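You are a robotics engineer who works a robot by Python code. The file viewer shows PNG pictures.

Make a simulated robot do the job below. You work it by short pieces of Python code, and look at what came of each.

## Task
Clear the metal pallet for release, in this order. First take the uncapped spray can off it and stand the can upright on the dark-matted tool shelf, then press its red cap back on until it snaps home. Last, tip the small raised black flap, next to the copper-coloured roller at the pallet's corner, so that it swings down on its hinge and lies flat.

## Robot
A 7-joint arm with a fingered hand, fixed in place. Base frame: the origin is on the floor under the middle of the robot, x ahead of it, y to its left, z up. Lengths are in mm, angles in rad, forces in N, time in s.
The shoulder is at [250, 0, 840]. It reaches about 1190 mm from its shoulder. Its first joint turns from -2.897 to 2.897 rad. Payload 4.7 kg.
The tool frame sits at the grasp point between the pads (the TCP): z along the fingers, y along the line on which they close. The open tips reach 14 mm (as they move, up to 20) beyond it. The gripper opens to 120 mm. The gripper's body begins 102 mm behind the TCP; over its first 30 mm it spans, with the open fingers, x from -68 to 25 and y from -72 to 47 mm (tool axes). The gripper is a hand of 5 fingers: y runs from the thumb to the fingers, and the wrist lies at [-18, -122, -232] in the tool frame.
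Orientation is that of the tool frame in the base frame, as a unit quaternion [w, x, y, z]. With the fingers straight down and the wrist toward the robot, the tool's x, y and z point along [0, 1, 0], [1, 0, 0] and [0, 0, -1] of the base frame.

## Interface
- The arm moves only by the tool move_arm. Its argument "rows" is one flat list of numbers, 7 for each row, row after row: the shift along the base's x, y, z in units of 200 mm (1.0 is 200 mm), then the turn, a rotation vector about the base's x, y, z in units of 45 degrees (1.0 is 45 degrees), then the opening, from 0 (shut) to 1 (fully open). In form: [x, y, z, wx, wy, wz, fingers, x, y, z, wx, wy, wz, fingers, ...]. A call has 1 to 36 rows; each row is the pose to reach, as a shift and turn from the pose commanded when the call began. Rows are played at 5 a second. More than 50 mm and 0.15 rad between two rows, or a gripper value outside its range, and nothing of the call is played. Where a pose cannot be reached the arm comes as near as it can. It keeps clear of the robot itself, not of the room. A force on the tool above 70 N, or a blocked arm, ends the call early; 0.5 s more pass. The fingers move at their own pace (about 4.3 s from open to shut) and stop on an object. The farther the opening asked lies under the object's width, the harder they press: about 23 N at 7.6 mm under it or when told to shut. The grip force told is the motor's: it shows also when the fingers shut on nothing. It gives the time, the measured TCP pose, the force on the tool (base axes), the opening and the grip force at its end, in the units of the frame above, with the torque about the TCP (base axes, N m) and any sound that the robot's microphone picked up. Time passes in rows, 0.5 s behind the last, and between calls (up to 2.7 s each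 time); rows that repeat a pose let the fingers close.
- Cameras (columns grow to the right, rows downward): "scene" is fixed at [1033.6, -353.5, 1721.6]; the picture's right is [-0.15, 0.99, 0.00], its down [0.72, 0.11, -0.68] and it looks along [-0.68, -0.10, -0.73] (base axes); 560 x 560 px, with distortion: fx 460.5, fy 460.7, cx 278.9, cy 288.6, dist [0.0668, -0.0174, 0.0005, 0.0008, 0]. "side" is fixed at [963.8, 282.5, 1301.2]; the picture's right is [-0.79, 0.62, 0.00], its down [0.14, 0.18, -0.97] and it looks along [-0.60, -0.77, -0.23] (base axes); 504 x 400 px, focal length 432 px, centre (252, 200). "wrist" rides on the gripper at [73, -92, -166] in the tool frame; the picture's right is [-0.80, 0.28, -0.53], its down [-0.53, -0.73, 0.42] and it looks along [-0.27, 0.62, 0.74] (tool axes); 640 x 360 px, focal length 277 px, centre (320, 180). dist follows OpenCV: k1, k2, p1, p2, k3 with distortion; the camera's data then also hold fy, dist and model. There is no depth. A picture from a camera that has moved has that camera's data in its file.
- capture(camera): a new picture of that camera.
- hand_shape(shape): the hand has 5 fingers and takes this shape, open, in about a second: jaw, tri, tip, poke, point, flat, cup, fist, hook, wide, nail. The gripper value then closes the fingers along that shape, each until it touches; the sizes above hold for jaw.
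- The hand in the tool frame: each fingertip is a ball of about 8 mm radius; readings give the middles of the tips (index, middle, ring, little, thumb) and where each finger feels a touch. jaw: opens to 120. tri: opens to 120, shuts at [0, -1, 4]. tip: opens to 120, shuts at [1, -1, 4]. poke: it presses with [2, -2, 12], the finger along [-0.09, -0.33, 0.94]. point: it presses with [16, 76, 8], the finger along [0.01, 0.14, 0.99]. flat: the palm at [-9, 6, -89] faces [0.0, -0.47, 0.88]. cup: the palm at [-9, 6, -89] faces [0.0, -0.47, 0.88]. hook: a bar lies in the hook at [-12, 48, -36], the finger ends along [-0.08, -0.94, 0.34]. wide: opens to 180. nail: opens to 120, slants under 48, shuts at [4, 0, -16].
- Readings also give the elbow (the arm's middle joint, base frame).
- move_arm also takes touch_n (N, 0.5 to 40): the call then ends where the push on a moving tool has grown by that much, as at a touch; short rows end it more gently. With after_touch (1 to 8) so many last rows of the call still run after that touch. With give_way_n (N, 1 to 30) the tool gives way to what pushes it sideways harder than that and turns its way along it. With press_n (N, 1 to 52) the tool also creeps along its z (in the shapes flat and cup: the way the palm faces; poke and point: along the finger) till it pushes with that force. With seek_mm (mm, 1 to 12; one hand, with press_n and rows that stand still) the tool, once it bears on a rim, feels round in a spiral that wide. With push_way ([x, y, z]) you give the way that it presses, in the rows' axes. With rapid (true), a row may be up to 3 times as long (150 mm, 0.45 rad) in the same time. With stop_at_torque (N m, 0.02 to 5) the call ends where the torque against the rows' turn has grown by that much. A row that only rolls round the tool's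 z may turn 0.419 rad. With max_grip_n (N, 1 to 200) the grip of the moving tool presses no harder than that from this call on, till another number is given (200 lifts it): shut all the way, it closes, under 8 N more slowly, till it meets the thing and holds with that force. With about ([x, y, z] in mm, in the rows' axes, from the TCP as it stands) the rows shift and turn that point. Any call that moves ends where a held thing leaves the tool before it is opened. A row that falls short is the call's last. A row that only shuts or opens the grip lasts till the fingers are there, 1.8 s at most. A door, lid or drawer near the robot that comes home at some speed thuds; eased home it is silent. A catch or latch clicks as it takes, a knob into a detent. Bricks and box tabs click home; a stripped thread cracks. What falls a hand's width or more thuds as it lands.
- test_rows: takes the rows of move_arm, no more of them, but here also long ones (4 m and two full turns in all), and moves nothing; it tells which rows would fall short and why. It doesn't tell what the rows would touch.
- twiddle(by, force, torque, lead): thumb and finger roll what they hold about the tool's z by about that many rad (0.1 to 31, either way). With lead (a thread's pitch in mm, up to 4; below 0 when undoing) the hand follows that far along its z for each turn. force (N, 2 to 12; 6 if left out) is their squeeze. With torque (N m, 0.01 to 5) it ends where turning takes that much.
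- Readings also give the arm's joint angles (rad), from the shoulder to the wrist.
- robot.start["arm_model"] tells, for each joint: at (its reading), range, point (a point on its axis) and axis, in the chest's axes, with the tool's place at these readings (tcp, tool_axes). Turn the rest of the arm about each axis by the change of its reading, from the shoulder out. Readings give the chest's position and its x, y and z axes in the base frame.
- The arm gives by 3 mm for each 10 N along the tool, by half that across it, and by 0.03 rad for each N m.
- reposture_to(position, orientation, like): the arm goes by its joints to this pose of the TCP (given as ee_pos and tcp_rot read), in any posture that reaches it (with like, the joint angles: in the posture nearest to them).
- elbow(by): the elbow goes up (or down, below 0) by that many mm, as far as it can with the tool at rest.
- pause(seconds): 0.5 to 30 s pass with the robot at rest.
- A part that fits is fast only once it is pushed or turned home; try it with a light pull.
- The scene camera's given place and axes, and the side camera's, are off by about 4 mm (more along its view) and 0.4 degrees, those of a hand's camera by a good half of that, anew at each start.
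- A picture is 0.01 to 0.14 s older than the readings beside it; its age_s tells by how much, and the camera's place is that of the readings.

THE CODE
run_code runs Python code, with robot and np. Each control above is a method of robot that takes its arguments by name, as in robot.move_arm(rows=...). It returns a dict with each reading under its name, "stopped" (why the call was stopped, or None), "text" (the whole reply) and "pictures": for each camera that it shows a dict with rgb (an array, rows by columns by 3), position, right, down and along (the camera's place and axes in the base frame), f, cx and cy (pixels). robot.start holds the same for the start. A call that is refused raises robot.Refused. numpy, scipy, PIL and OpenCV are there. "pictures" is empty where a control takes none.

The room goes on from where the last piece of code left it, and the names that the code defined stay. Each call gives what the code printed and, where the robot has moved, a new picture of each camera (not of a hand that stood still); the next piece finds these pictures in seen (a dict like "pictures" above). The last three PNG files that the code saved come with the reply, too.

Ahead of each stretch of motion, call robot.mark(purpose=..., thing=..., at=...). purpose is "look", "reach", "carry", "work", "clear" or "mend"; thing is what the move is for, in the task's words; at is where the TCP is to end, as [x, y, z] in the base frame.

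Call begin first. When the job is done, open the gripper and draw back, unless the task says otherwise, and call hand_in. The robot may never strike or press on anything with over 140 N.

Request:
begin()

```text
The code runs in /workdir/runs/start0.
t: 0.0
ee_pos: [540.8, -115.4, 1228.7]
tcp_rot: [0.0, 0.707, 0.707, 0.001]
contact_force: [0.0, -0.2, -0.2]
wrist_torque: [0.01, 0.03, 0.0]
opening: 119.6
grasp_force: 0.1
shape: jaw
fingertips: [[7.1, 67.8, 3.4], [-13.5, 68.5, 5.0], [-33.2, 68.6, 0.0], [-50.3, 66.4, -21.6], [0.0, -68.8, 2.9]]
joint angles: [0.67, -0.536, 0.115, 1.684, 0.393, 1.361, -0.649]
elbow: [104.4, 116.2, 1287.2]
chest position: [249.7, -0.0, 840.2]
chest axes: [[1.0, -0.0004, -0.0001], [0.0004, 1.0, 0.0], [0.0001, 0.0, 1.0]]
at 0 s; pictures: scene, wrist, side
```

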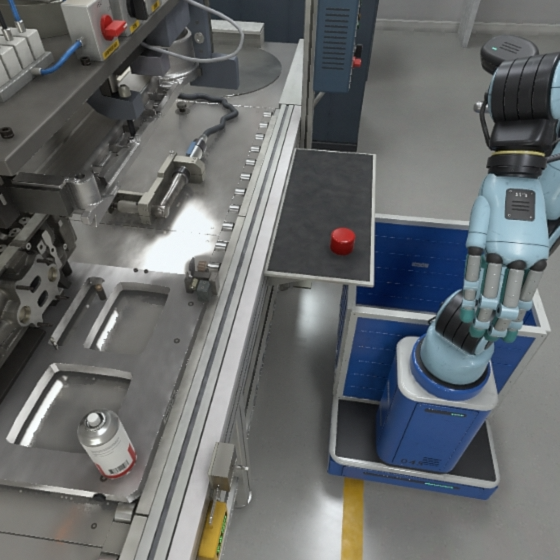

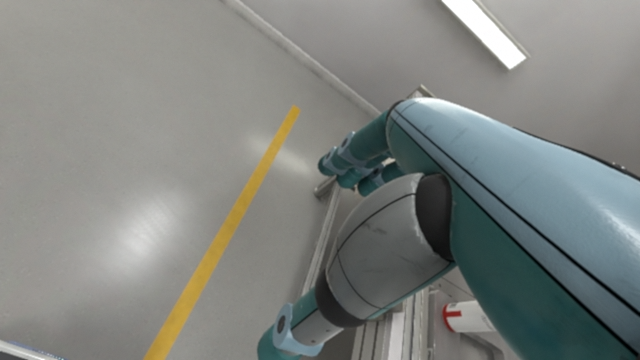

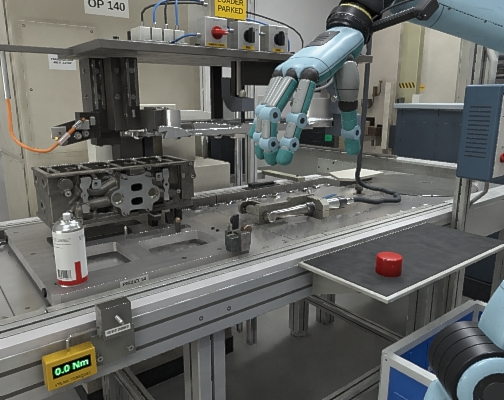

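```python
import cv2, json
from PIL import Image
S=robot.start
print({k:v for k,v in S.items() if k not in('pictures','text')})
P=S['pictures']
for c in P:
    print(c,{k:v for k,v in P[c].items() if k!='rgb'})
def crop(p,x0,y0,x1,y1,s,name,grid=10):
    im=p['rgb'][y0:y1,x0:x1]
    im=cv2.resize(im,None,fx=s,fy=s,interpolation=cv2.INTER_CUBIC).copy()
    if grid:
        for x in range((x0+grid-1)//grid*grid,x1,grid):
            X=int((x-x0+.5)*s); cv2.line(im,(X,0),(X,7),(255,255,0),1); cv2.putText(im,str(x),(X-10,18),0,.35,(255,255,0),1)
        for y in range((y0+grid-1)//grid*grid,y1,grid):
            Y=int((y-y0+.5)*s); cv2.line(im,(0,Y),(7,Y),(255,255,0),1); cv2.putText(im,str(y),(8,Y+4),0,.35,(255,255,0),1)
    Image.fromarray(im).save(name)
crop(P['scene'],0,0,560,560,2,'a.png',50)
crop(P['side'],0,0,504,400,2,'b.png',50)
crop(P['scene'],160,230,250,320,10,'c.png',10)
```

```text
{'stopped': None, 't': 0.0, 'ee_pos': [540.8, -115.4, 1228.7], 'tcp_rot': [0.0, 0.707, 0.707, 0.001], 'contact_force': [0.0, -0.2, -0.2], 'wrist_torque': [0.01, 0.03, 0.0], 'opening': 119.6, 'grasp_force': 0.1, 'shape': 'jaw', 'fingertips': [[7.1, 67.8, 3.4], [-13.5, 68.5, 5.0], [-33.2, 68.6, 0.0], [-50.3, 66.4, -21.6], [0.0, -68.8, 2.9]], 'joint angles': [0.67, -0.536, 0.115, 1.684, 0.393, 1.361, -0.649], 'elbow': [104.4, 116.2, 1287.2], 'chest position': [249.7, -0.0, 840.2], 'chest axes': [[1.0, -0.0004, -0.0001], [0.0004, 1.0, 0.0], [0.0001, 0.0, 1.0]], 'arm_model': {'at': [0.67003, -0.53617, 0.11537, 1.68459, 0.39183, 1.36083, -0.64961], 'range': [[-2.86234, 2.86234], [-1.46608, 2.05949], [-0.45379, 1.65806], [0.03491, 2.56563], [-2.86234, 2.86234], [-2.00713, 2.00713], [-3.00197, 3.00197]], 'point': [[-0.1, 0.0, -159.9], [-0.1, 0.0, 0.1], [-97.7, 77.3, 209.7], [-145.4, 115.1, 449.6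], [-52.1, 41.1, 531.9], [167.6, -132.9, 620.8], [209.7, -132.9, 564.9]], 'axis': [[0.0001, 0.0, -1.0], [0.621, 0.7838, 0.0001], [0.621, 0.7838, 0.0001], [0.621, 0.7838, 0.0001], [0.7472, -0.5919, 0.3022], [0.4834, 0.7961, 0.3641], [0.6018, -0.0001, -0.7986]], 'slides': [False, False, False, False, False, False, False], 'tcp': [290.1, -115.1, 388.5], 'tool_axes': [[0.0004, 1.0, 0.0002], [1.0, -0.0004, 0.0], [0.0, 0.0002, -1.0]]}}
scene {'position': array([1033.6, -353.5, 1721.6]), 'right': array([-0.1497,  0.9887,  0.    ]), 'down': array([ 0.7214,  0.1092, -0.6839]), 'along': array([-0.6761, -0.1023, -0.7296]), 'f': 460.5, 'cx': 278.9, 'cy': 288.6, 'fy': 460.7, 'dist': array([ 0.0668, -0.0174,  0.0005,  0.0008,  0.    ]), 'model': 'radial', 'age_s': 0.035}
wrist {'position': array([ 449.5,  -43.3, 1393.5]), 'right': array([ 0.278 , -0.8047,  0.5246]), 'down': array([-0.7337, -0.5305, -0.4247]), 'along': array([ 0.62  , -0.2668, -0.7379]), 'f': 276.9, 'cx': 320.0, 'cy': 180.0, 'age_s': 0.041}
side {'position': array([ 963.8,  282.5, 1301.2]), 'right': array([-0.7881,  0.6156,  0.    ]), 'down': array([ 0.1434,  0.1835, -0.9725]), 'along': array([-0.5986, -0.7664, -0.2329]), 'f': 432.3, 'cx': 252.0, 'cy': 200.0, 'age_s': 0.018}
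at 0 s; pictures: a.png, b.png, c.png
```

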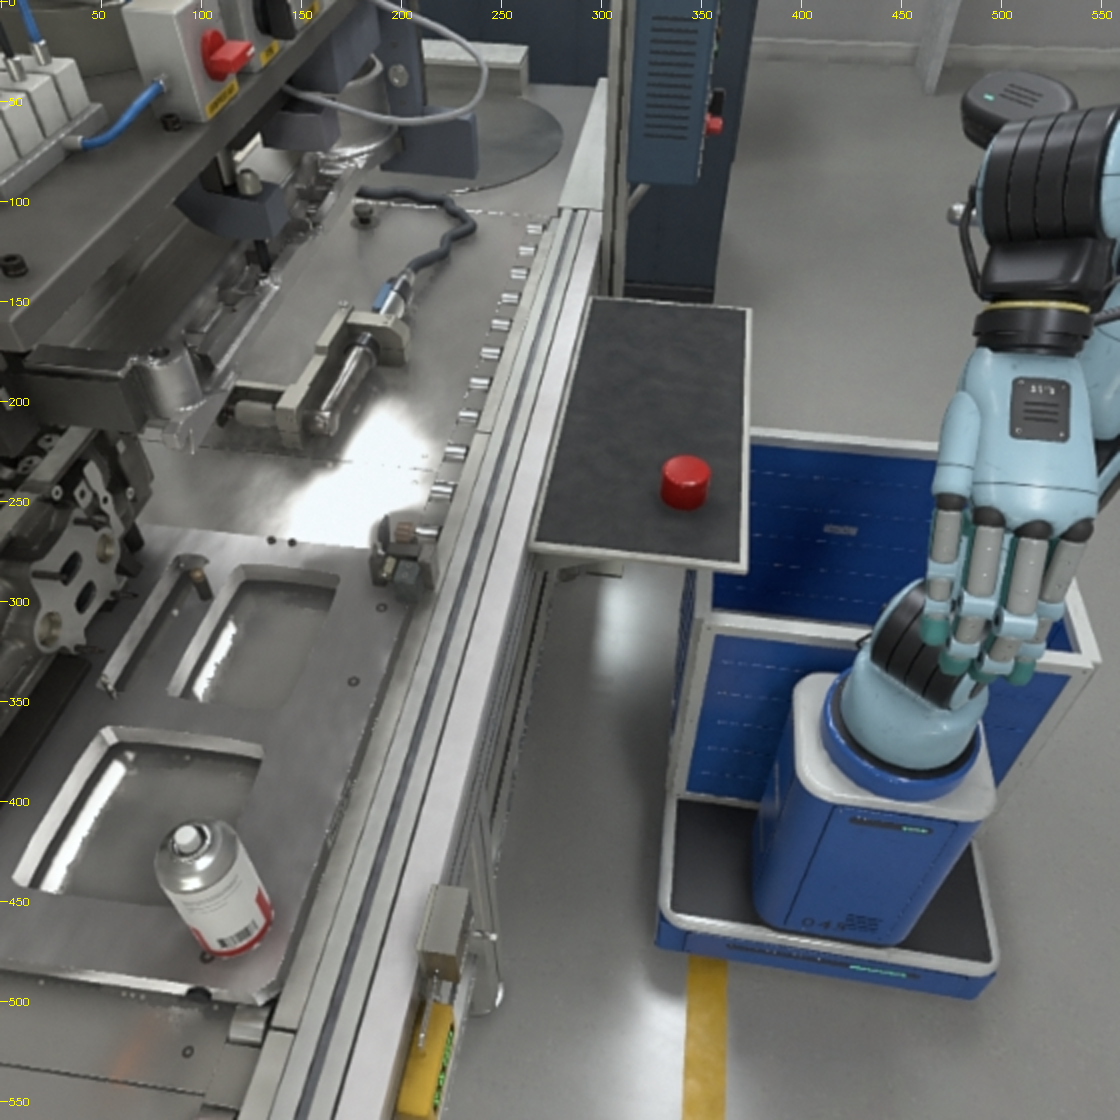

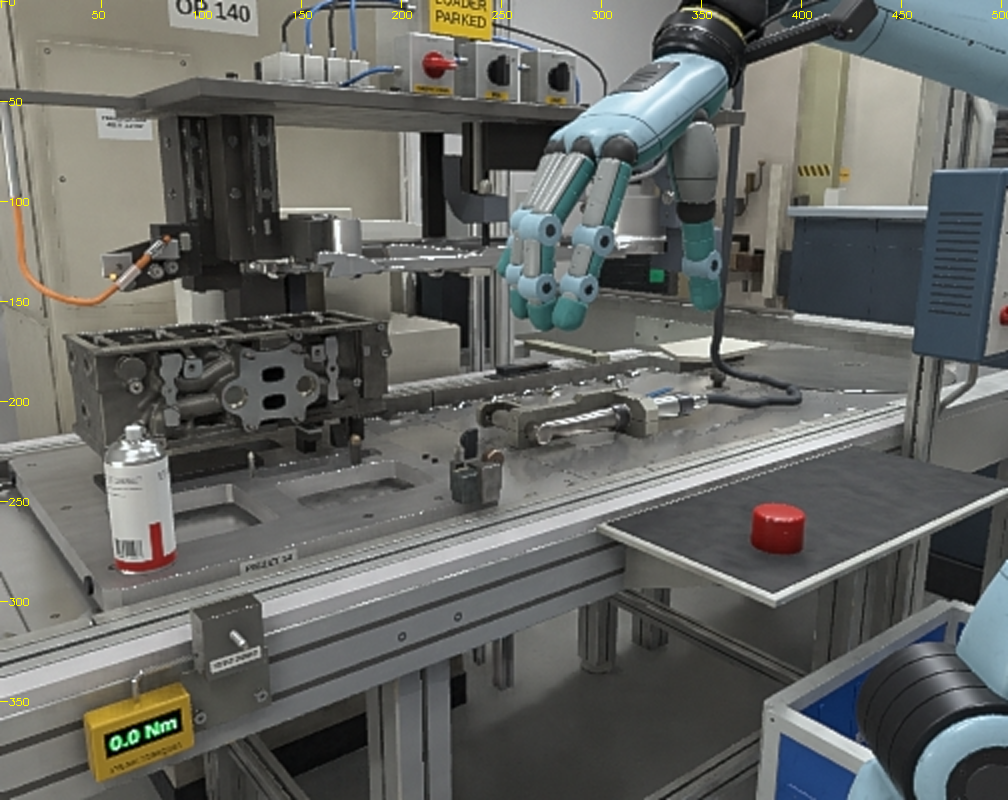

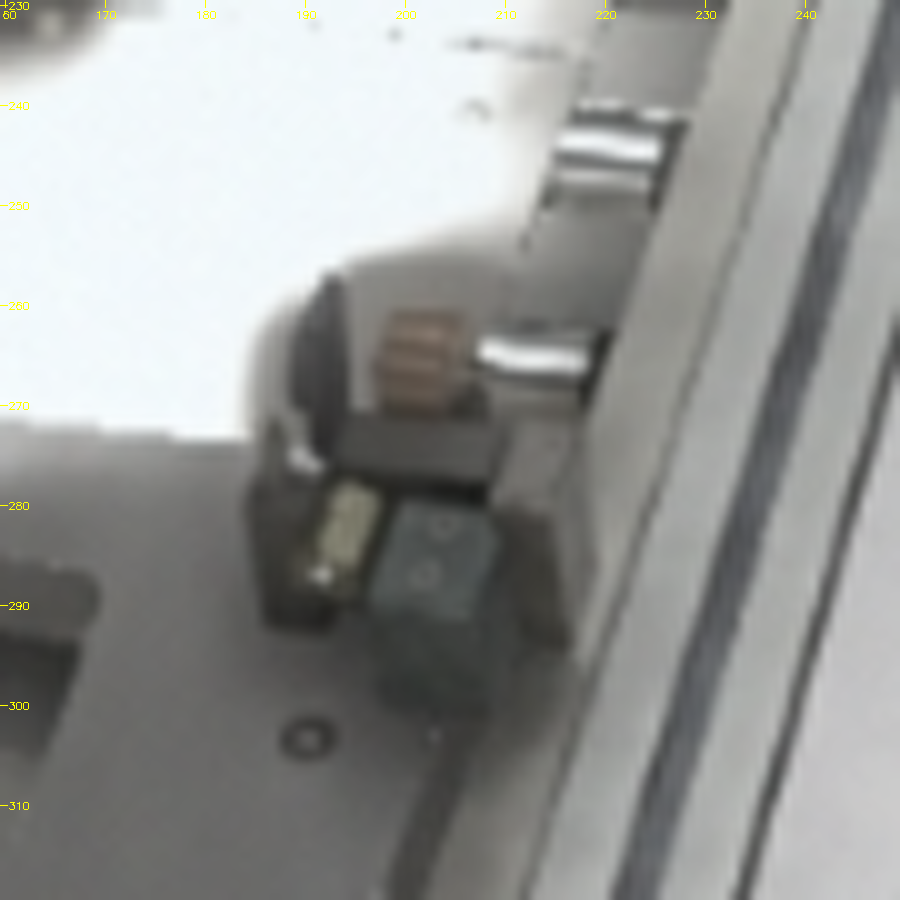

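```python
def avg(cam,n=8):
    ps=[robot.capture(camera=cam) for i in range(n)]
    ps=[p['pictures'][cam] for p in ps]
    q=dict(ps[0]); q['rgb']=np.mean([p['rgb'].astype(float) for p in ps],0).round().astype(np.uint8)
    return q
A={c:avg(c) for c in('scene','side','wrist')}
crop(A['side'],210,200,270,260,15,'a.png',10)
crop(A['side'],35,200,115,300,10,'b.png',10)
crop(A['scene'],65,395,155,495,10,'c.png',10)
```

```text
at 0 s; pictures: a.png, b.png, c.png
```

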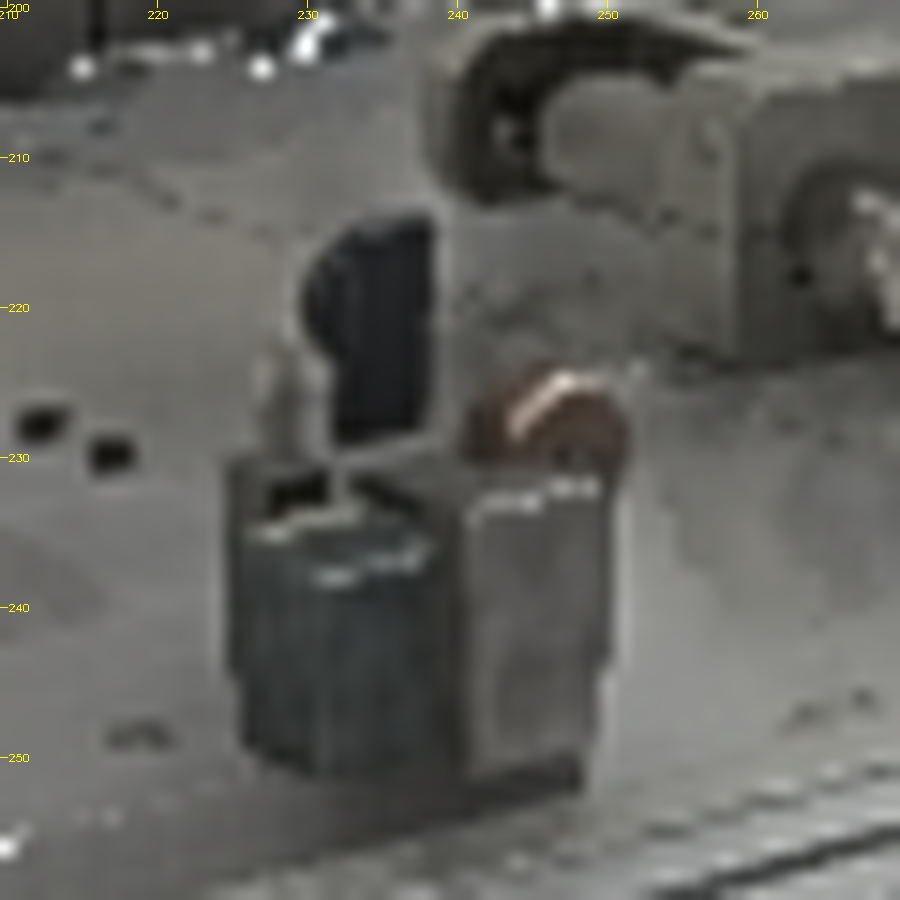

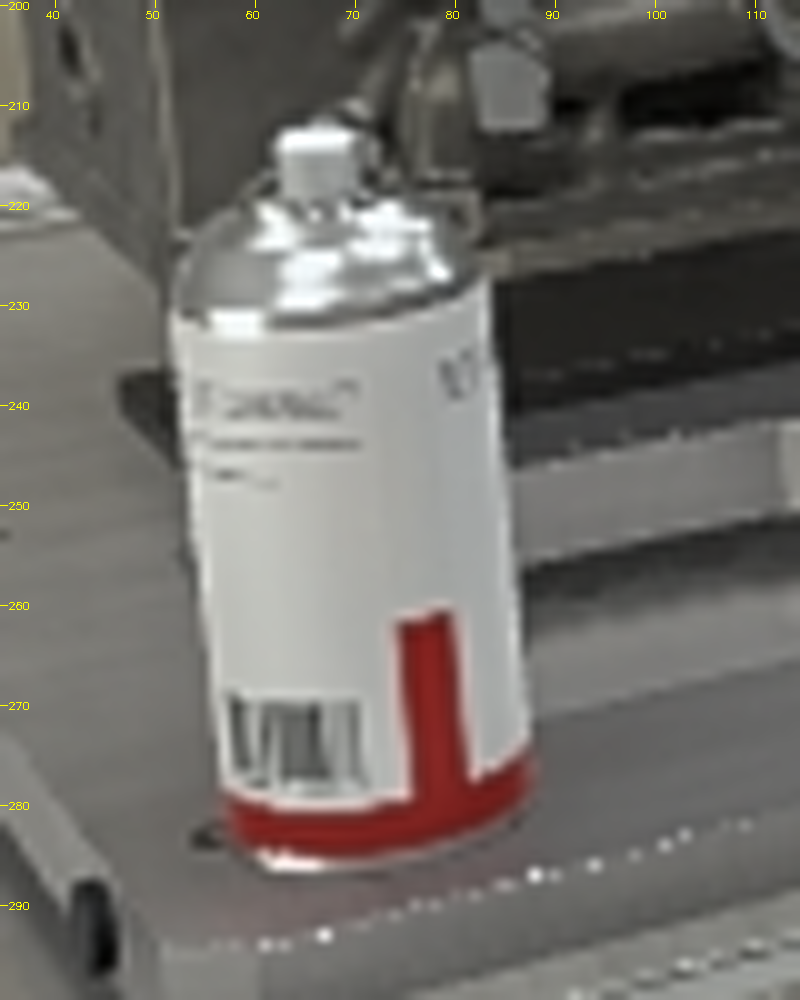

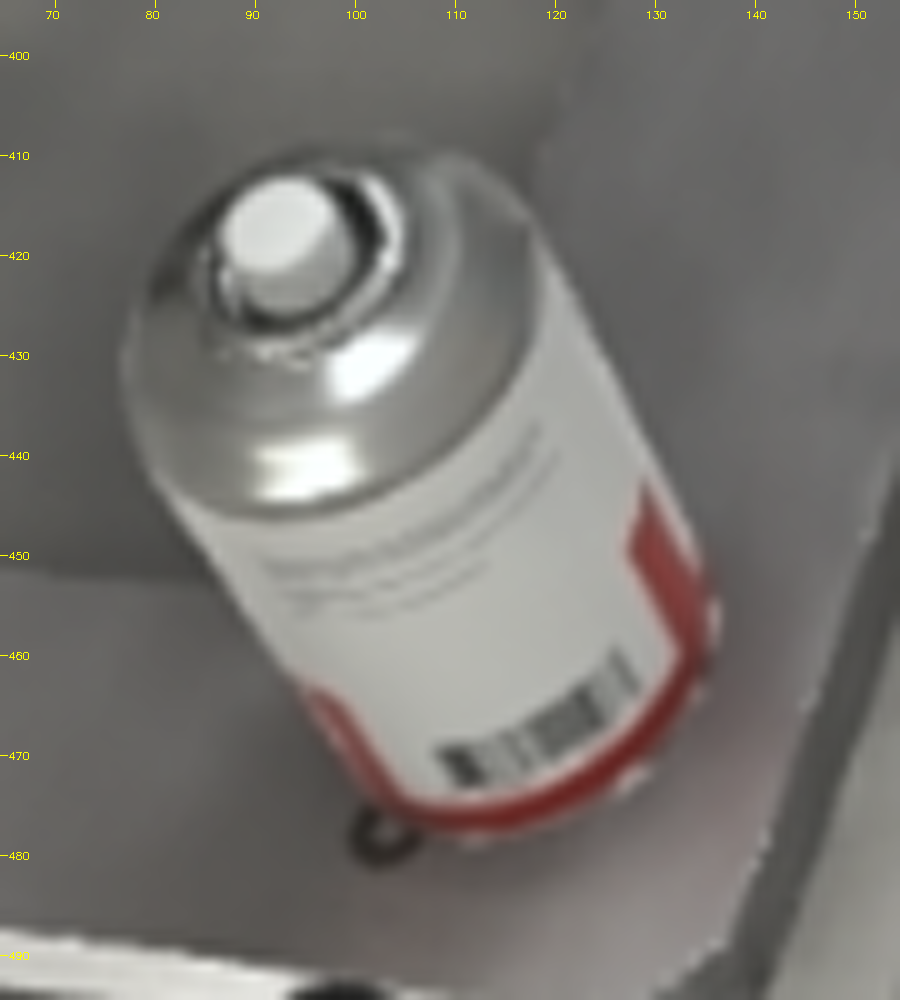

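```python
from scipy.spatial.transform import Rotation as Rot
from scipy.optimize import least_squares
np.set_printoptions(precision=3,suppress=True,linewidth=150)
def camR(p): 
    M=np.array([p['right'],p['down'],p['along']],float); U,_,V=np.linalg.svd(M); return U@V
def camK(p): return np.array([[p['f'],0,p['cx']],[0,p.get('fy',p['f']),p['cy']],[0,0,1.]])
def ray(p,u,v):
    d=p.get('dist'); 
    x=cv2.undistortPoints(np.array([[[u,v]]],float),camK(p),None if d is None else np.array(d,float))[0,0]
    r=camR(p).T@np.array([x[0],x[1],1]); return r/np.linalg.norm(r)
def proj(p,X):
    X=np.atleast_2d(np.array(X,float)); Y=(X-p['position'])@camR(p).T
    d=p.get('dist')
    return cv2.projectPoints(Y,np.zeros(3),np.zeros(3),camK(p),np.zeros(5) if d is None else np.array(d,float))[0][:,0]
def tri(*obs):
    M=np.zeros((3,3));b=np.zeros(3)
    for p,uv in obs:
        r=ray(p,*uv);Q=np.eye(3)-np.outer(r,r);M+=Q;b+=Q@p['position']
    X=np.linalg.solve(M,b)
    return X,[ (proj(p,X)[0]-uv).round(1) for p,uv in obs]
def onz(p,u,v,z):
    r=ray(p,u,v);return p['position']+r*(z-p['position'][2])/r[2]
sc,sd,wr=A['scene'],A['side'],A['wrist']
print('nozzle top',tri((sc,(92.3,416.8)),(sd,(66.2,213))))
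print('flap top',tri((sc,(193,257)),(sd,(238,214))))
print('roller top',tri((sc,(202,263)),(sd,(246,224.5))))
print('dot1',tri((sc,(135.5,269.7)),(sd,(212.3,227.8))))
print('dot2',tri((sc,(145.7,270.8)),(sd,(217,229.8))))
print('shelf c1',tri((sc,(265,274)),(sd,(299,263))))
print('shelf c2',tri((sc,(373,283)),(sd,(387,299))))
print('cap top',tri((sc,(343,236)),(sd,(389,256))))
crop(sc,320,215,365,265,18,'a.png',5)
crop(sd,365,240,415,285,18,'b.png',5)
crop(wr,400,260,540,360,7,'c.png',10)
```

```text
nozzle top (array([ 723.28 , -696.027, 1049.959]), [array([ 1. , -2.3]), array([-1.6,  0.7])])
flap top (array([ 268.923, -674.253,  976.019]), [array([ 0.4, -0.8]), array([-0.6,  0.5])])
roller top (array([ 252.48 , -660.211,  944.467]), [array([ 0.6, -1.2]), array([-0.9,  0.7])])
dot1 (array([ 248.925, -842.998,  890.079]), [array([ 0.4, -0.9]), array([-0.7,  0.5])])
dot2 (array([ 248.713, -816.109,  889.957]), [array([ 0.5, -0.9]), array([-0.7,  0.5])])
shelf c1 (array([ 177.087, -519.061,  853.3  ]), [array([ 0.6, -1.2]), array([-1. ,  0.8])])
shelf c2 (array([ 174.529, -235.79 ,  857.027]), [array([ 0.2, -0.4]), array([-0.4,  0.4])])
cap top (array([  49.296, -323.692,  902.388]), [array([ 0.7, -1.1]), array([-1. ,  0.9])])
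at 0 s; pictures: a.png, b.png, c.png
```

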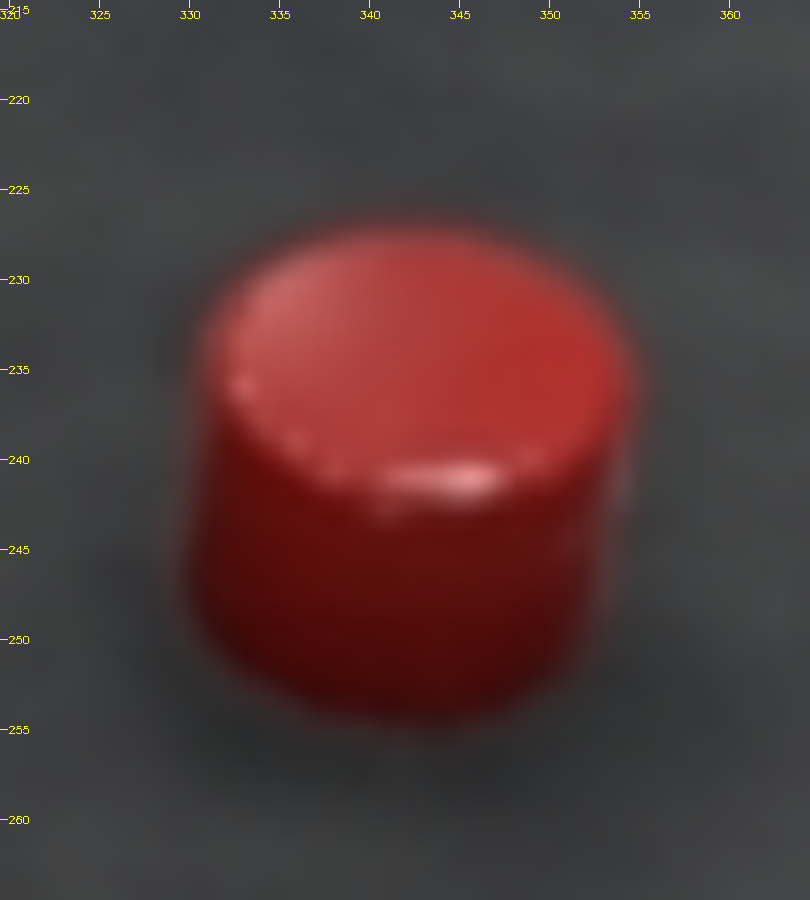

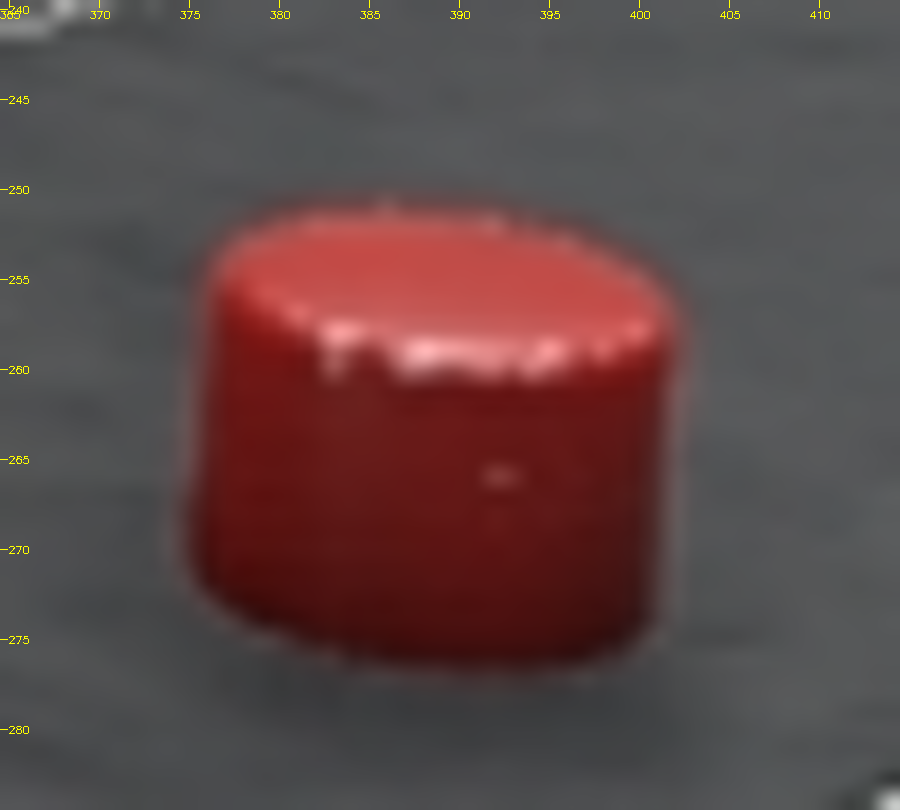

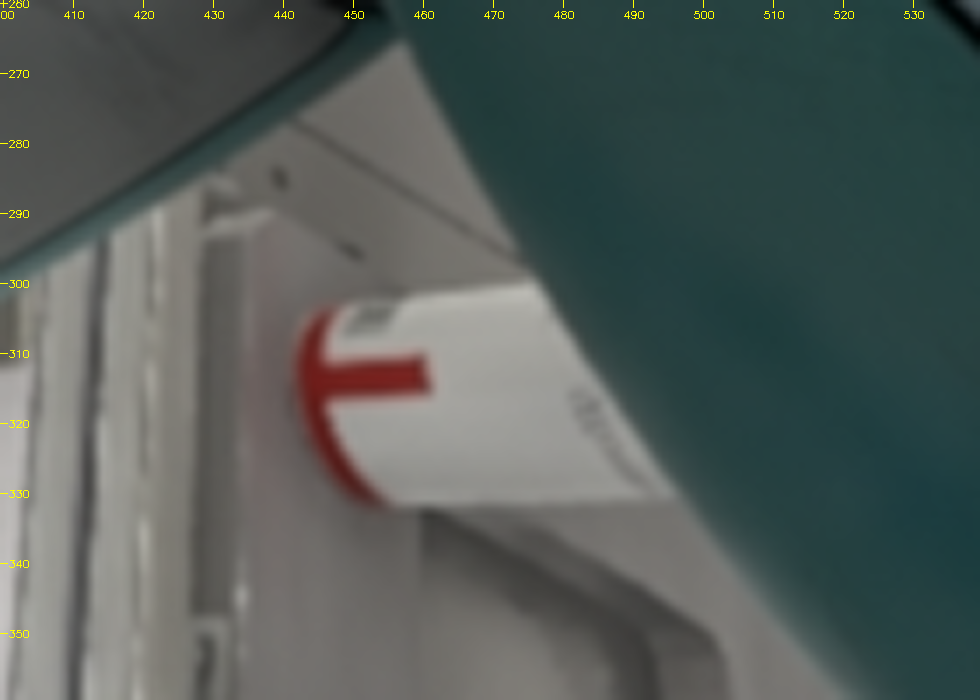

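```python
def Rq(q): return Rot.from_quat([q[1],q[2],q[3],q[0]]).as_matrix()
def tips(r): return np.array(r['ee_pos'])+np.array(r['fingertips'])@Rq(r['tcp_rot']).T
def view(p,x0,y0,x1,y1,s,name,grid=10,pts=(),curves=(),balls=(),gain=1.0):
    x0=max(0,int(x0));y0=max(0,int(y0));x1=int(x1);y1=int(y1)
    im=p['rgb'][y0:y1,x0:x1]
    if gain!=1: im=(255*(im/255.)**(1/gain)).astype(np.uint8)
    im=cv2.resize(im,None,fx=s,fy=s,interpolation=cv2.INTER_CUBIC).copy()
    T=lambda X:((proj(p,X)-[x0,y0]+.5)*s)
    for X in pts: cv2.drawMarker(im,tuple(int(a) for a in T(X)[0]),(0,255,0),0,8,1)
    for C in curves: cv2.polylines(im,[T(C).round().astype(np.int32)],False,(0,255,0),1,cv2.LINE_AA)
    for X,r in balls:
        d=(np.array(X)-p['position'])@p['along']; cv2.circle(im,tuple(int(a) for a in T(X)[0]),int(r/d*p['f']*s),(255,0,255),1,cv2.LINE_AA)
    if grid:
        for x in range((x0+grid-1)//grid*grid,x1,grid):
            X=int((x-x0+.5)*s); cv2.line(im,(X,0),(X,7),(255,255,0),1); cv2.putText(im,str(x),(X-10,18),0,.35,(255,255,0),1)
        for y in range((y0+grid-1)//grid*grid,y1,grid):
            Y=int((y-y0+.5)*s); cv2.line(im,(0,Y),(7,Y),(255,255,0),1); cv2.putText(im,str(y),(8,Y+4),0,.35,(255,255,0),1)
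    Image.fromarray(im).save(name)
def circ(x,y,z,r,n=48):
    a=np.linspace(0,2*np.pi,n); return np.c_[x+r*np.cos(a),y+r*np.sin(a),np.full(n,z)]
T0=tips(S);print(T0)
view(sc,450,280,550,360,10,'a.png',balls=[(t,8) for t in T0])
view(sd,240,110,370,180,8,'b.png',balls=[(t,8) for t in T0])
view(wr,230,120,430,360,4,'c.png',20,balls=[(t,8) for t in T0])
print('red switch',tri((sc,(115,28)),(sd,(221,33))))
print('estop',tri((sc,(357,62)),(sd,(502,157))))
print('shelf c3',onz(sc,296,149,855),onz(sc,375,154,855))
print('arm tip',tri((sc,(90,217)),(sd,(170,133))))
print('pallet corner',onz(sc,137,490,890),onz(sd,60,294,890))
```

```text
[[ 608.605 -108.295 1225.406]
 [ 609.307 -128.893 1223.778]
 [ 609.4   -148.6   1228.75 ]
 [ 607.169 -165.731 1250.323]
 [ 472.004 -115.396 1225.703]]
red switch (array([ 281.246, -725.531, 1463.688]), [array([ 0.3, -0.6]), array([-0.2,  0.3])])
estop (array([-588.936, -339.425, 1104.632]), [array([-0.3,  0.4]), array([ 0.4, -0.4])])
shelf c3 [-454.524 -517.068  855.   ] [-460.529 -238.442  855.   ]
arm tip (array([ 416.62 , -789.033, 1200.416]), [array([ 1.9, -3.7]), array([-2.2,  1.7])])
pallet corner [ 772.934 -642.101  890.   ] [ 762.578 -642.817  890.   ]
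at 0 s; pictures: a.png, b.png, c.png
```

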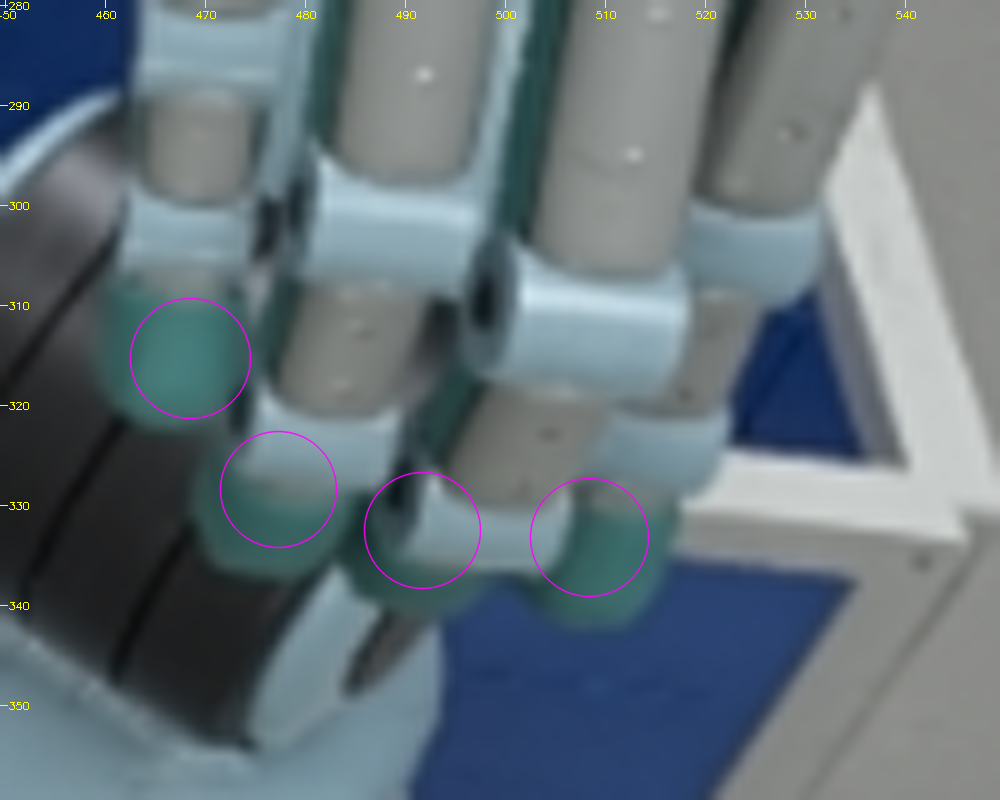

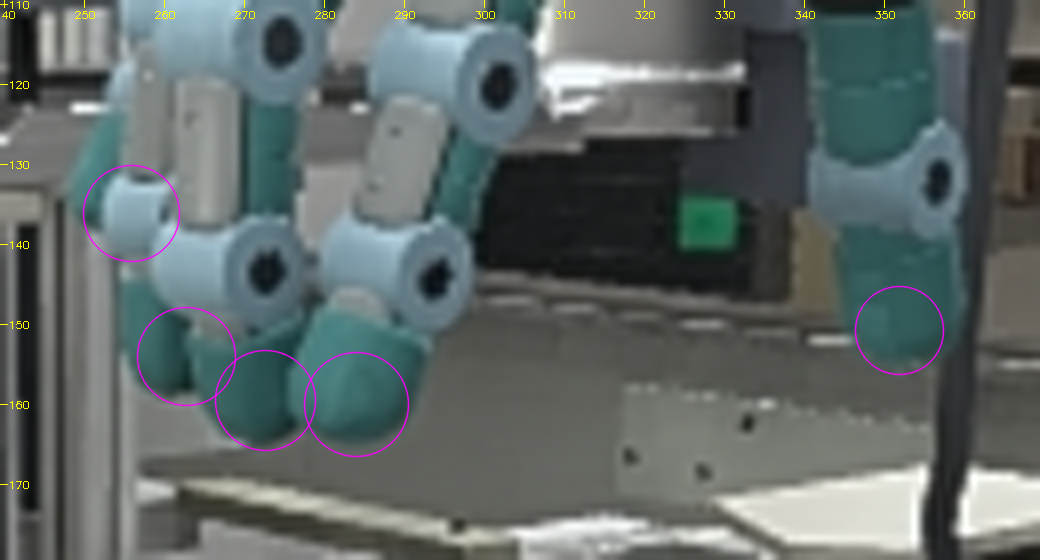

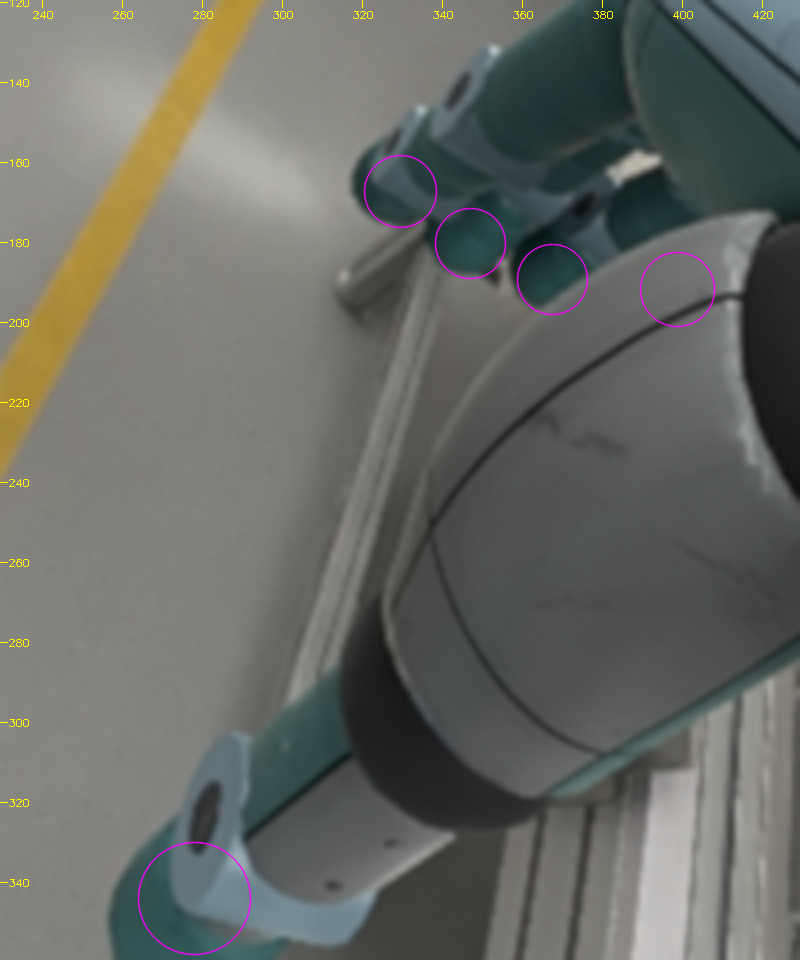

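```python
def adj(p,d):
    q=dict(p); M=camR(p); q['position']=p['position']+M.T@d[:3]
    M2=Rot.from_rotvec(d[3:]).as_matrix()@M
    q['right'],q['down'],q['along']=M2; return q
def dcurve(p,C,uv):
    U=proj(p,C); a=U[:-1];b=U[1:];d=b-a
    t=np.clip(((uv-a)*d).sum(1)/(d*d).sum(1),0,1); e=uv-(a+t[:,None]*d); n=np.linalg.norm(e,axis=1);i=n.argmin()
    return n[i]*np.sign(d[i,0]*e[i,1]-d[i,1]*e[i,0])
def dsil(p,x,y,r,uv):
    v=ray(p,*uv); h=np.linalg.norm(v[:2]); w=np.array([x,y])-p['position'][:2]
    return (abs(v[0]*w[1]-v[1]*w[0])/h-r)/(np.linalg.norm(w)/h)*p['f']
pairs=[((135.5,269.7),(212.3,227.8)),((145.7,270.8),(217,229.8)),((190.3,303.3),(218.8,248.6)),((193,257),(238,214)),((115,28),(221,33))]
tipobs={'scene':{0:(509.5,335.3),1:(491,334),2:(476,330),3:(466.7,315.3)},'side':{0:(283.3,158.5),1:(271.7,158.7),2:(261,152.5),4:(351.5,149)},'wrist':{0:(327,165.5),1:(345.5,179),2:(366.5,188)}}
sig=np.r_[3,3,5,[.005]*3,3,3,5,[.005]*3,1.7,1.7,3,[.003]*3]
def cams(x): return {c:adj(A[c],x[6*i:6*i+6]) for i,c in enumerate(('scene','side','wrist'))}
def res0(x):
    C=cams(x); r=list(x[:18]/sig)
    cx,cy,z0,z1,z2,R, kx,ky,k0,k1,KR=x[18:29]
    for a,b in pairs:
        X,_=tri((C['scene'],a),(C['side'],b)); r+=list((proj(C['scene'],X)[0]-a)/.5)+list((proj(C['side'],X)[0]-b)/.5)
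        if a[1]>260: r.append((X[2]-z0)/1.5)
    for c in tipobs:
        for i,uv in tipobs[c].items(): r+=list((proj(C[c],T0[i])[0]-uv)/1.5)
    r+=list((proj(C['scene'],[cx,cy,z2])[0]-(92.3,416.8))/.4)+list((proj(C['side'],[cx,cy,z2])[0]-(66.2,213))/.4)
    for c,L in {'side':[(51.7,231),(56.5,279),(83.5,228),(87.7,276)],'scene':[(79.5,441.5),(100,471.5),(117.5,416),(135,451)],'wrist':[(475,299.7),(450,302.5),(495,330.5),(457,332)]}.items():
        r+=[dsil(C[c],cx,cy,R,uv)/.5 for uv in L]
    for c,z,L in [('side',z1,[(65,232.3)]),('side',z0,[(67,286.3),(80,283.7)]),('scene',z1,[(82,443.5),(92,446.5),(105,443),(114,436),(118,425)]),('scene',z0,[(113,478.7),(125,474.8),(134,465)]),('wrist',z0,[(441.5,312),(444.5,324)])]:
        r+=[dcurve(C[c],circ(cx,cy,z,R),np.array(uv))/.6 for uv in L]
    for c,L in {'side':[(375.6,260),(374.8,270),(402,260),(401.3,272)],'scene':[(330.6,237),(329.6,246),(354.4,238),(353.2,247)]}.items():
        r+=[dsil(C[c],kx,ky,KR,uv)/.5 for uv in L]
    r+=list((proj(C['scene'],[kx,ky,k1])[0]-(342.7,234.6))/.4)+list((proj(C['side'],[kx,ky,k1])[0]-(389,255.2))/.4)
    r+=[dcurve(C['scene'],circ(kx,ky,k0,KR),np.array((342,255)))/.5,dcurve(C['side'],circ(kx,ky,k0,KR),np.array((390,277)))/.5]
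    return np.array(r)
x0=np.r_[np.zeros(18),723,-696,890,1015,1050,33,49,-324,855,902,33]
sol=least_squares(res0,x0,x_scale=np.r_[sig,np.ones(11)]);X0=sol.x
print(X0[:18].reshape(3,6));print(X0[18:],sol.cost); print(np.sqrt(np.diag(np.linalg.inv(sol.jac.T@sol.jac)))[18:])
C=cams(X0)
AM=S['arm_model']
def fk(q):
    Rm=np.eye(3);t=np.zeros(3);pts=[]
    for i in range(7):
        p=np.array(AM['point'][i]);a=np.array(AM['axis'][i]);a=a/np.linalg.norm(a)
        pts.append(Rm@p+t+[250,0,840])
        Ri=Rot.from_rotvec(a*(q[i]-AM['at'][i])).as_matrix()
        t=t+Rm@(p-Ri@p);Rm=Rm@Ri
    return Rm@AM['tcp']+t+[250,0,840],Rm@np.array(AM['tool_axes']).T,np.array(pts)
print(fk(S['joint angles']))
view(sd,0,0,300,200,4,'a.png',20)
view(sc,0,0,260,260,4,'b.png',20)
```

```text
[[ 1.273  0.122  4.07  -0.002 -0.002  0.001]
 [ 1.396  2.234 -3.812 -0.001  0.002 -0.   ]
 [ 1.328  0.952  0.496  0.001  0.001 -0.002]]
[ 724.003 -692.045  891.428 1017.37  1050.891   32.508   45.688 -323.017  858.43   904.25    32.393] 11.852908457092939
[1.771 3.163 2.702 2.266 2.054 0.363 4.479 2.521 3.115 2.806 0.529]
(array([ 540.262, -114.815, 1228.984]), array([[ 0.   ,  1.   ,  0.001],
       [ 1.   , -0.   ,  0.001],
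       [ 0.001,  0.001, -1.   ]]), array([[ 249.9  ,    0.   ,  680.1  ],
       [ 249.9  ,    0.   ,  840.1  ],
       [ 152.326,   77.275, 1049.721],
       [ 104.587,  115.103, 1289.609],
       [ 197.838,   41.146, 1372.003],
       [ 417.488, -132.803, 1461.124],
       [ 459.654, -132.758, 1405.274]]))
at 0 s; pictures: a.png, b.png
```

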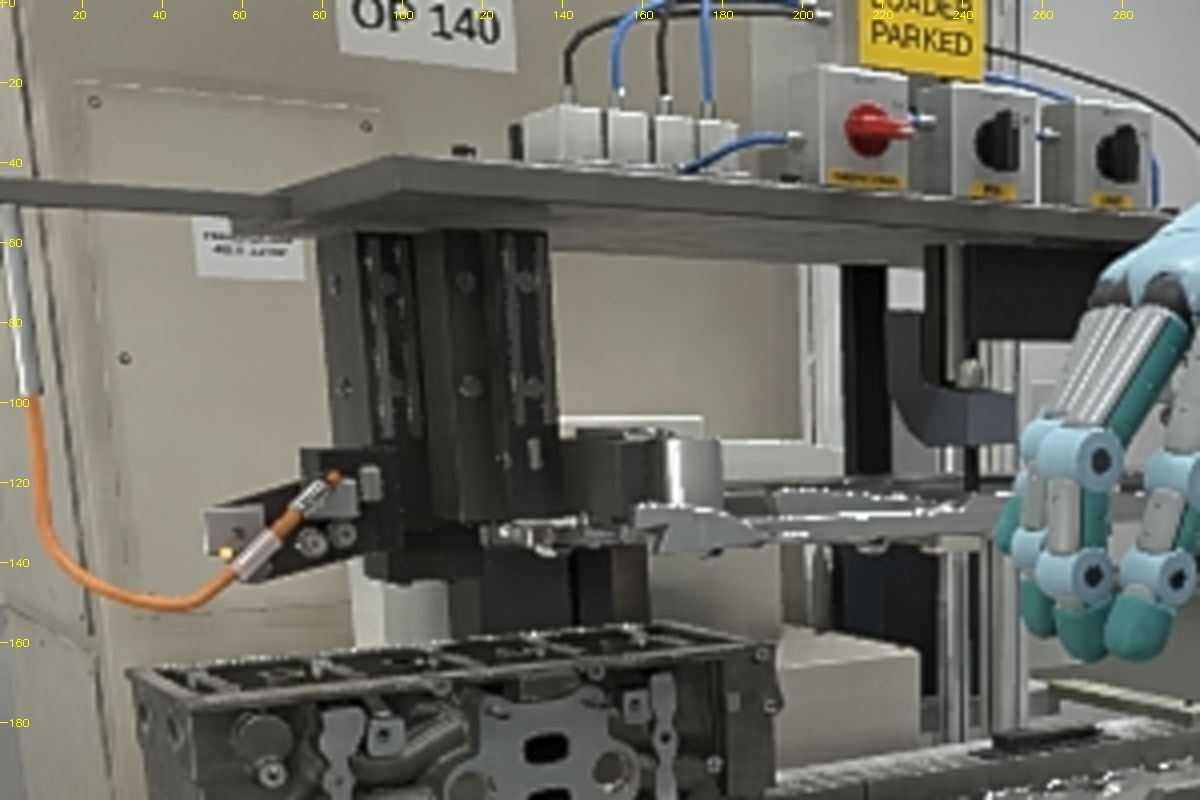

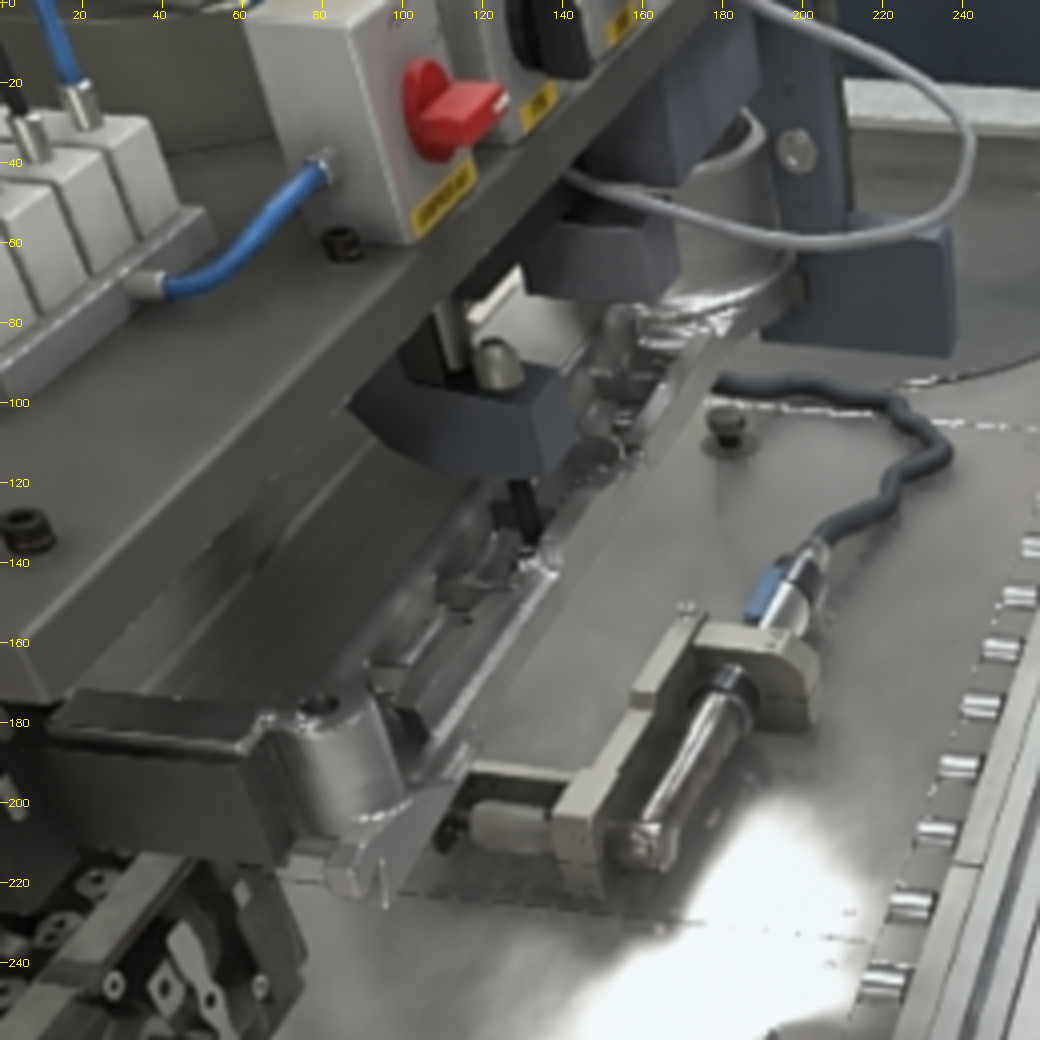

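```python
sc,sd=C['scene'],C['side']
for n,a,b in [('plate corner',(4,160),(99,38)),('bolt',(6,129),(115,37)),('arm end',(85,217),(161,128)),('pin',(123,86),(242,91)),('hook',(138,94),(252,97)),('block corner',(215,445),(96,305)),('block2',(234,444),(101,312))]:
    print(n,tri((sc,a),(sd,b)))
def Rdown(yawdeg,tilt=0):
    a=np.radians(yawdeg); y=np.array([np.cos(a),np.sin(a),0]);z=np.array([0,0,-1.]);x=np.cross(y,z)
    return np.c_[x,y,z]@Rot.from_rotvec([np.radians(tilt),0,0]).as_matrix()
cmd={'p':np.array(S['ee_pos']),'R':Rdown(0),'g':1.0}
from scipy.interpolate import CubicSpline, PchipInterpolator
def mkrows(way,R1=None,g=None,step=40,rstep=0.12,n=None,gspan=(0,1),rspan=(0,1),ease=(True,True)):
    W=np.vstack([cmd['p']]+[np.array(w,float) for w in way])
    R1=cmd['R'] if R1 is None else R1; g=cmd['g'] if g is None else g
    d=np.r_[0,np.cumsum(np.linalg.norm(np.diff(W,axis=0),axis=1))]+np.arange(len(W))*1e-6
    f=PchipInterpolator(d/d[-1],W); uu=np.linspace(0,1,400); L=np.r_[0,np.cumsum(np.linalg.norm(np.diff(f(uu),axis=0),axis=1))]+uu*1e-6
    rv=Rot.from_matrix(R1@cmd['R'].T).as_rotvec()
    for N in ([n] if n else range(1,37)):
        t=(np.arange(N)+.5)/N
        v=np.ones(N)
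        if ease[0]: v=np.minimum(v,t/.2+.1)
        if ease[1]: v=np.minimum(v,(1-t)/.3+.08)
        s=np.cumsum(v)/v.sum()
        ps=f(np.interp(s*L[-1],L,uu)); sr=np.clip((s-rspan[0])/(rspan[1]-rspan[0]),0,1); sg=np.clip((s-gspan[0])/(gspan[1]-gspan[0]),0,1)
        if np.linalg.norm(np.diff(np.vstack([W[0],ps]),axis=0),axis=1).max()<=step and np.diff(np.r_[0,sr]).max()*np.linalg.norm(rv)<=rstep: break
    rows=np.c_[(ps-W[0])/200,np.outer(sr,rv)/(np.pi/4),cmd['g']+(g-cmd['g'])*sg]
    return rows,dict(p=W[-1].copy(),R=R1,g=g)
def show(r):
    print('\n'.join(l for l in r['text'].split('\n') if not l.startswith('chest')))
LOG=[]
def go(way,R1=None,g=None,kw={},**k):
    global last
    rows,new=mkrows(way,R1,g,**k)
    r=robot.move_arm(rows=[float(a) for a in rows.ravel()],**kw); cmd.update(new); last=r; LOG.append(r)
    if r['stopped']: cmd['p']=np.array(r['ee_pos']); 
    print(len(rows),'rows'); show(r); return r
def test(way,R1=None,g=None,**k):
    rows,new=mkrows(way,R1,g,**k); print(len(rows),robot.test_rows(rows=[float(a) for a in rows.ravel()])['text'])
def testposes(L):
    rows=[np.r_[(np.array(p)-cmd['p'])/200,Rot.from_matrix(R@cmd['R'].T).as_rotvec()/(np.pi/4),1] for p,R in L]
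    print(robot.test_rows(rows=[float(a) for a in np.ravel(rows)])['text'])
for y1,y2 in [(-60,-60),(-60,-90),(-60,-120)]:
    testposes([((724,-692,1100),Rdown(y1)),((724,-692,995),Rdown(y1)),((724,-680,1080),Rdown(y1)),((400,-520,1080),Rdown((y1+y2)/2)),((90,-440,1060),Rdown(y2)),((90,-440,960),Rdown(y2)),((90,-440,1060),Rdown(y2)),((46,-323,1000),Rdown(y2)),((46,-323,888),Rdown(y2))])
```

```text
plate corner (array([ 606.555, -732.783, 1427.685]), [array([ 0.4, -0.7]), array([-0.3,  0.3])])
bolt (array([ 559.618, -753.929, 1436.847]), [array([-0.4,  0.9]), array([ 0.4, -0.3])])
arm end (array([ 445.073, -777.395, 1218.576]), [array([ 0.5, -1. ]), array([-0.6,  0.4])])
pin (array([ 161.149, -794.904, 1317.779]), [array([-0.2,  0.4]), array([ 0.2, -0.2])])
hook (array([ 141.079, -774.978, 1297.875]), [array([ 0.5, -1. ]), array([-0.5,  0.5])])
block corner (array([ 705.251, -521.667,  907.63 ]), [array([-3.6, 14. ]), array([10.9, -6.9])])
block2 (array([ 703.407, -487.933,  908.841]), [array([-3.9, 16.4]), array([13. , -8.6])])
every row is in reach
fingertips at the last pose, as now bent (base frame): [[85.0, -378.0, 884.0], [68.0, -388.0, 883.0], [51.0, -399.0, 888.0], [35.0, -406.0, 910.0], [11.0, -263.0, 885.0]]
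every row is in reach
fingertips at the last pose, as now bent (base frame): [[52.0, -391.0, 884.0], [32.0, -391.0, 883.0], [12.0, -392.0, 888.0], [-6.0, -390.0, 910.0], [45.0, -254.0, 885.0]]
every row is in reach
fingertips at the last pose, as now bent (base frame): [[17.0, -385.0, 884.0], [0.0, -375.0, 883.0], [-18.0, -366.0, 888.0], [-32.0, -355.0, 910.0], [80.0, -263.0, 885.0]]
at 0 s; pictures: scene, wrist, side
```

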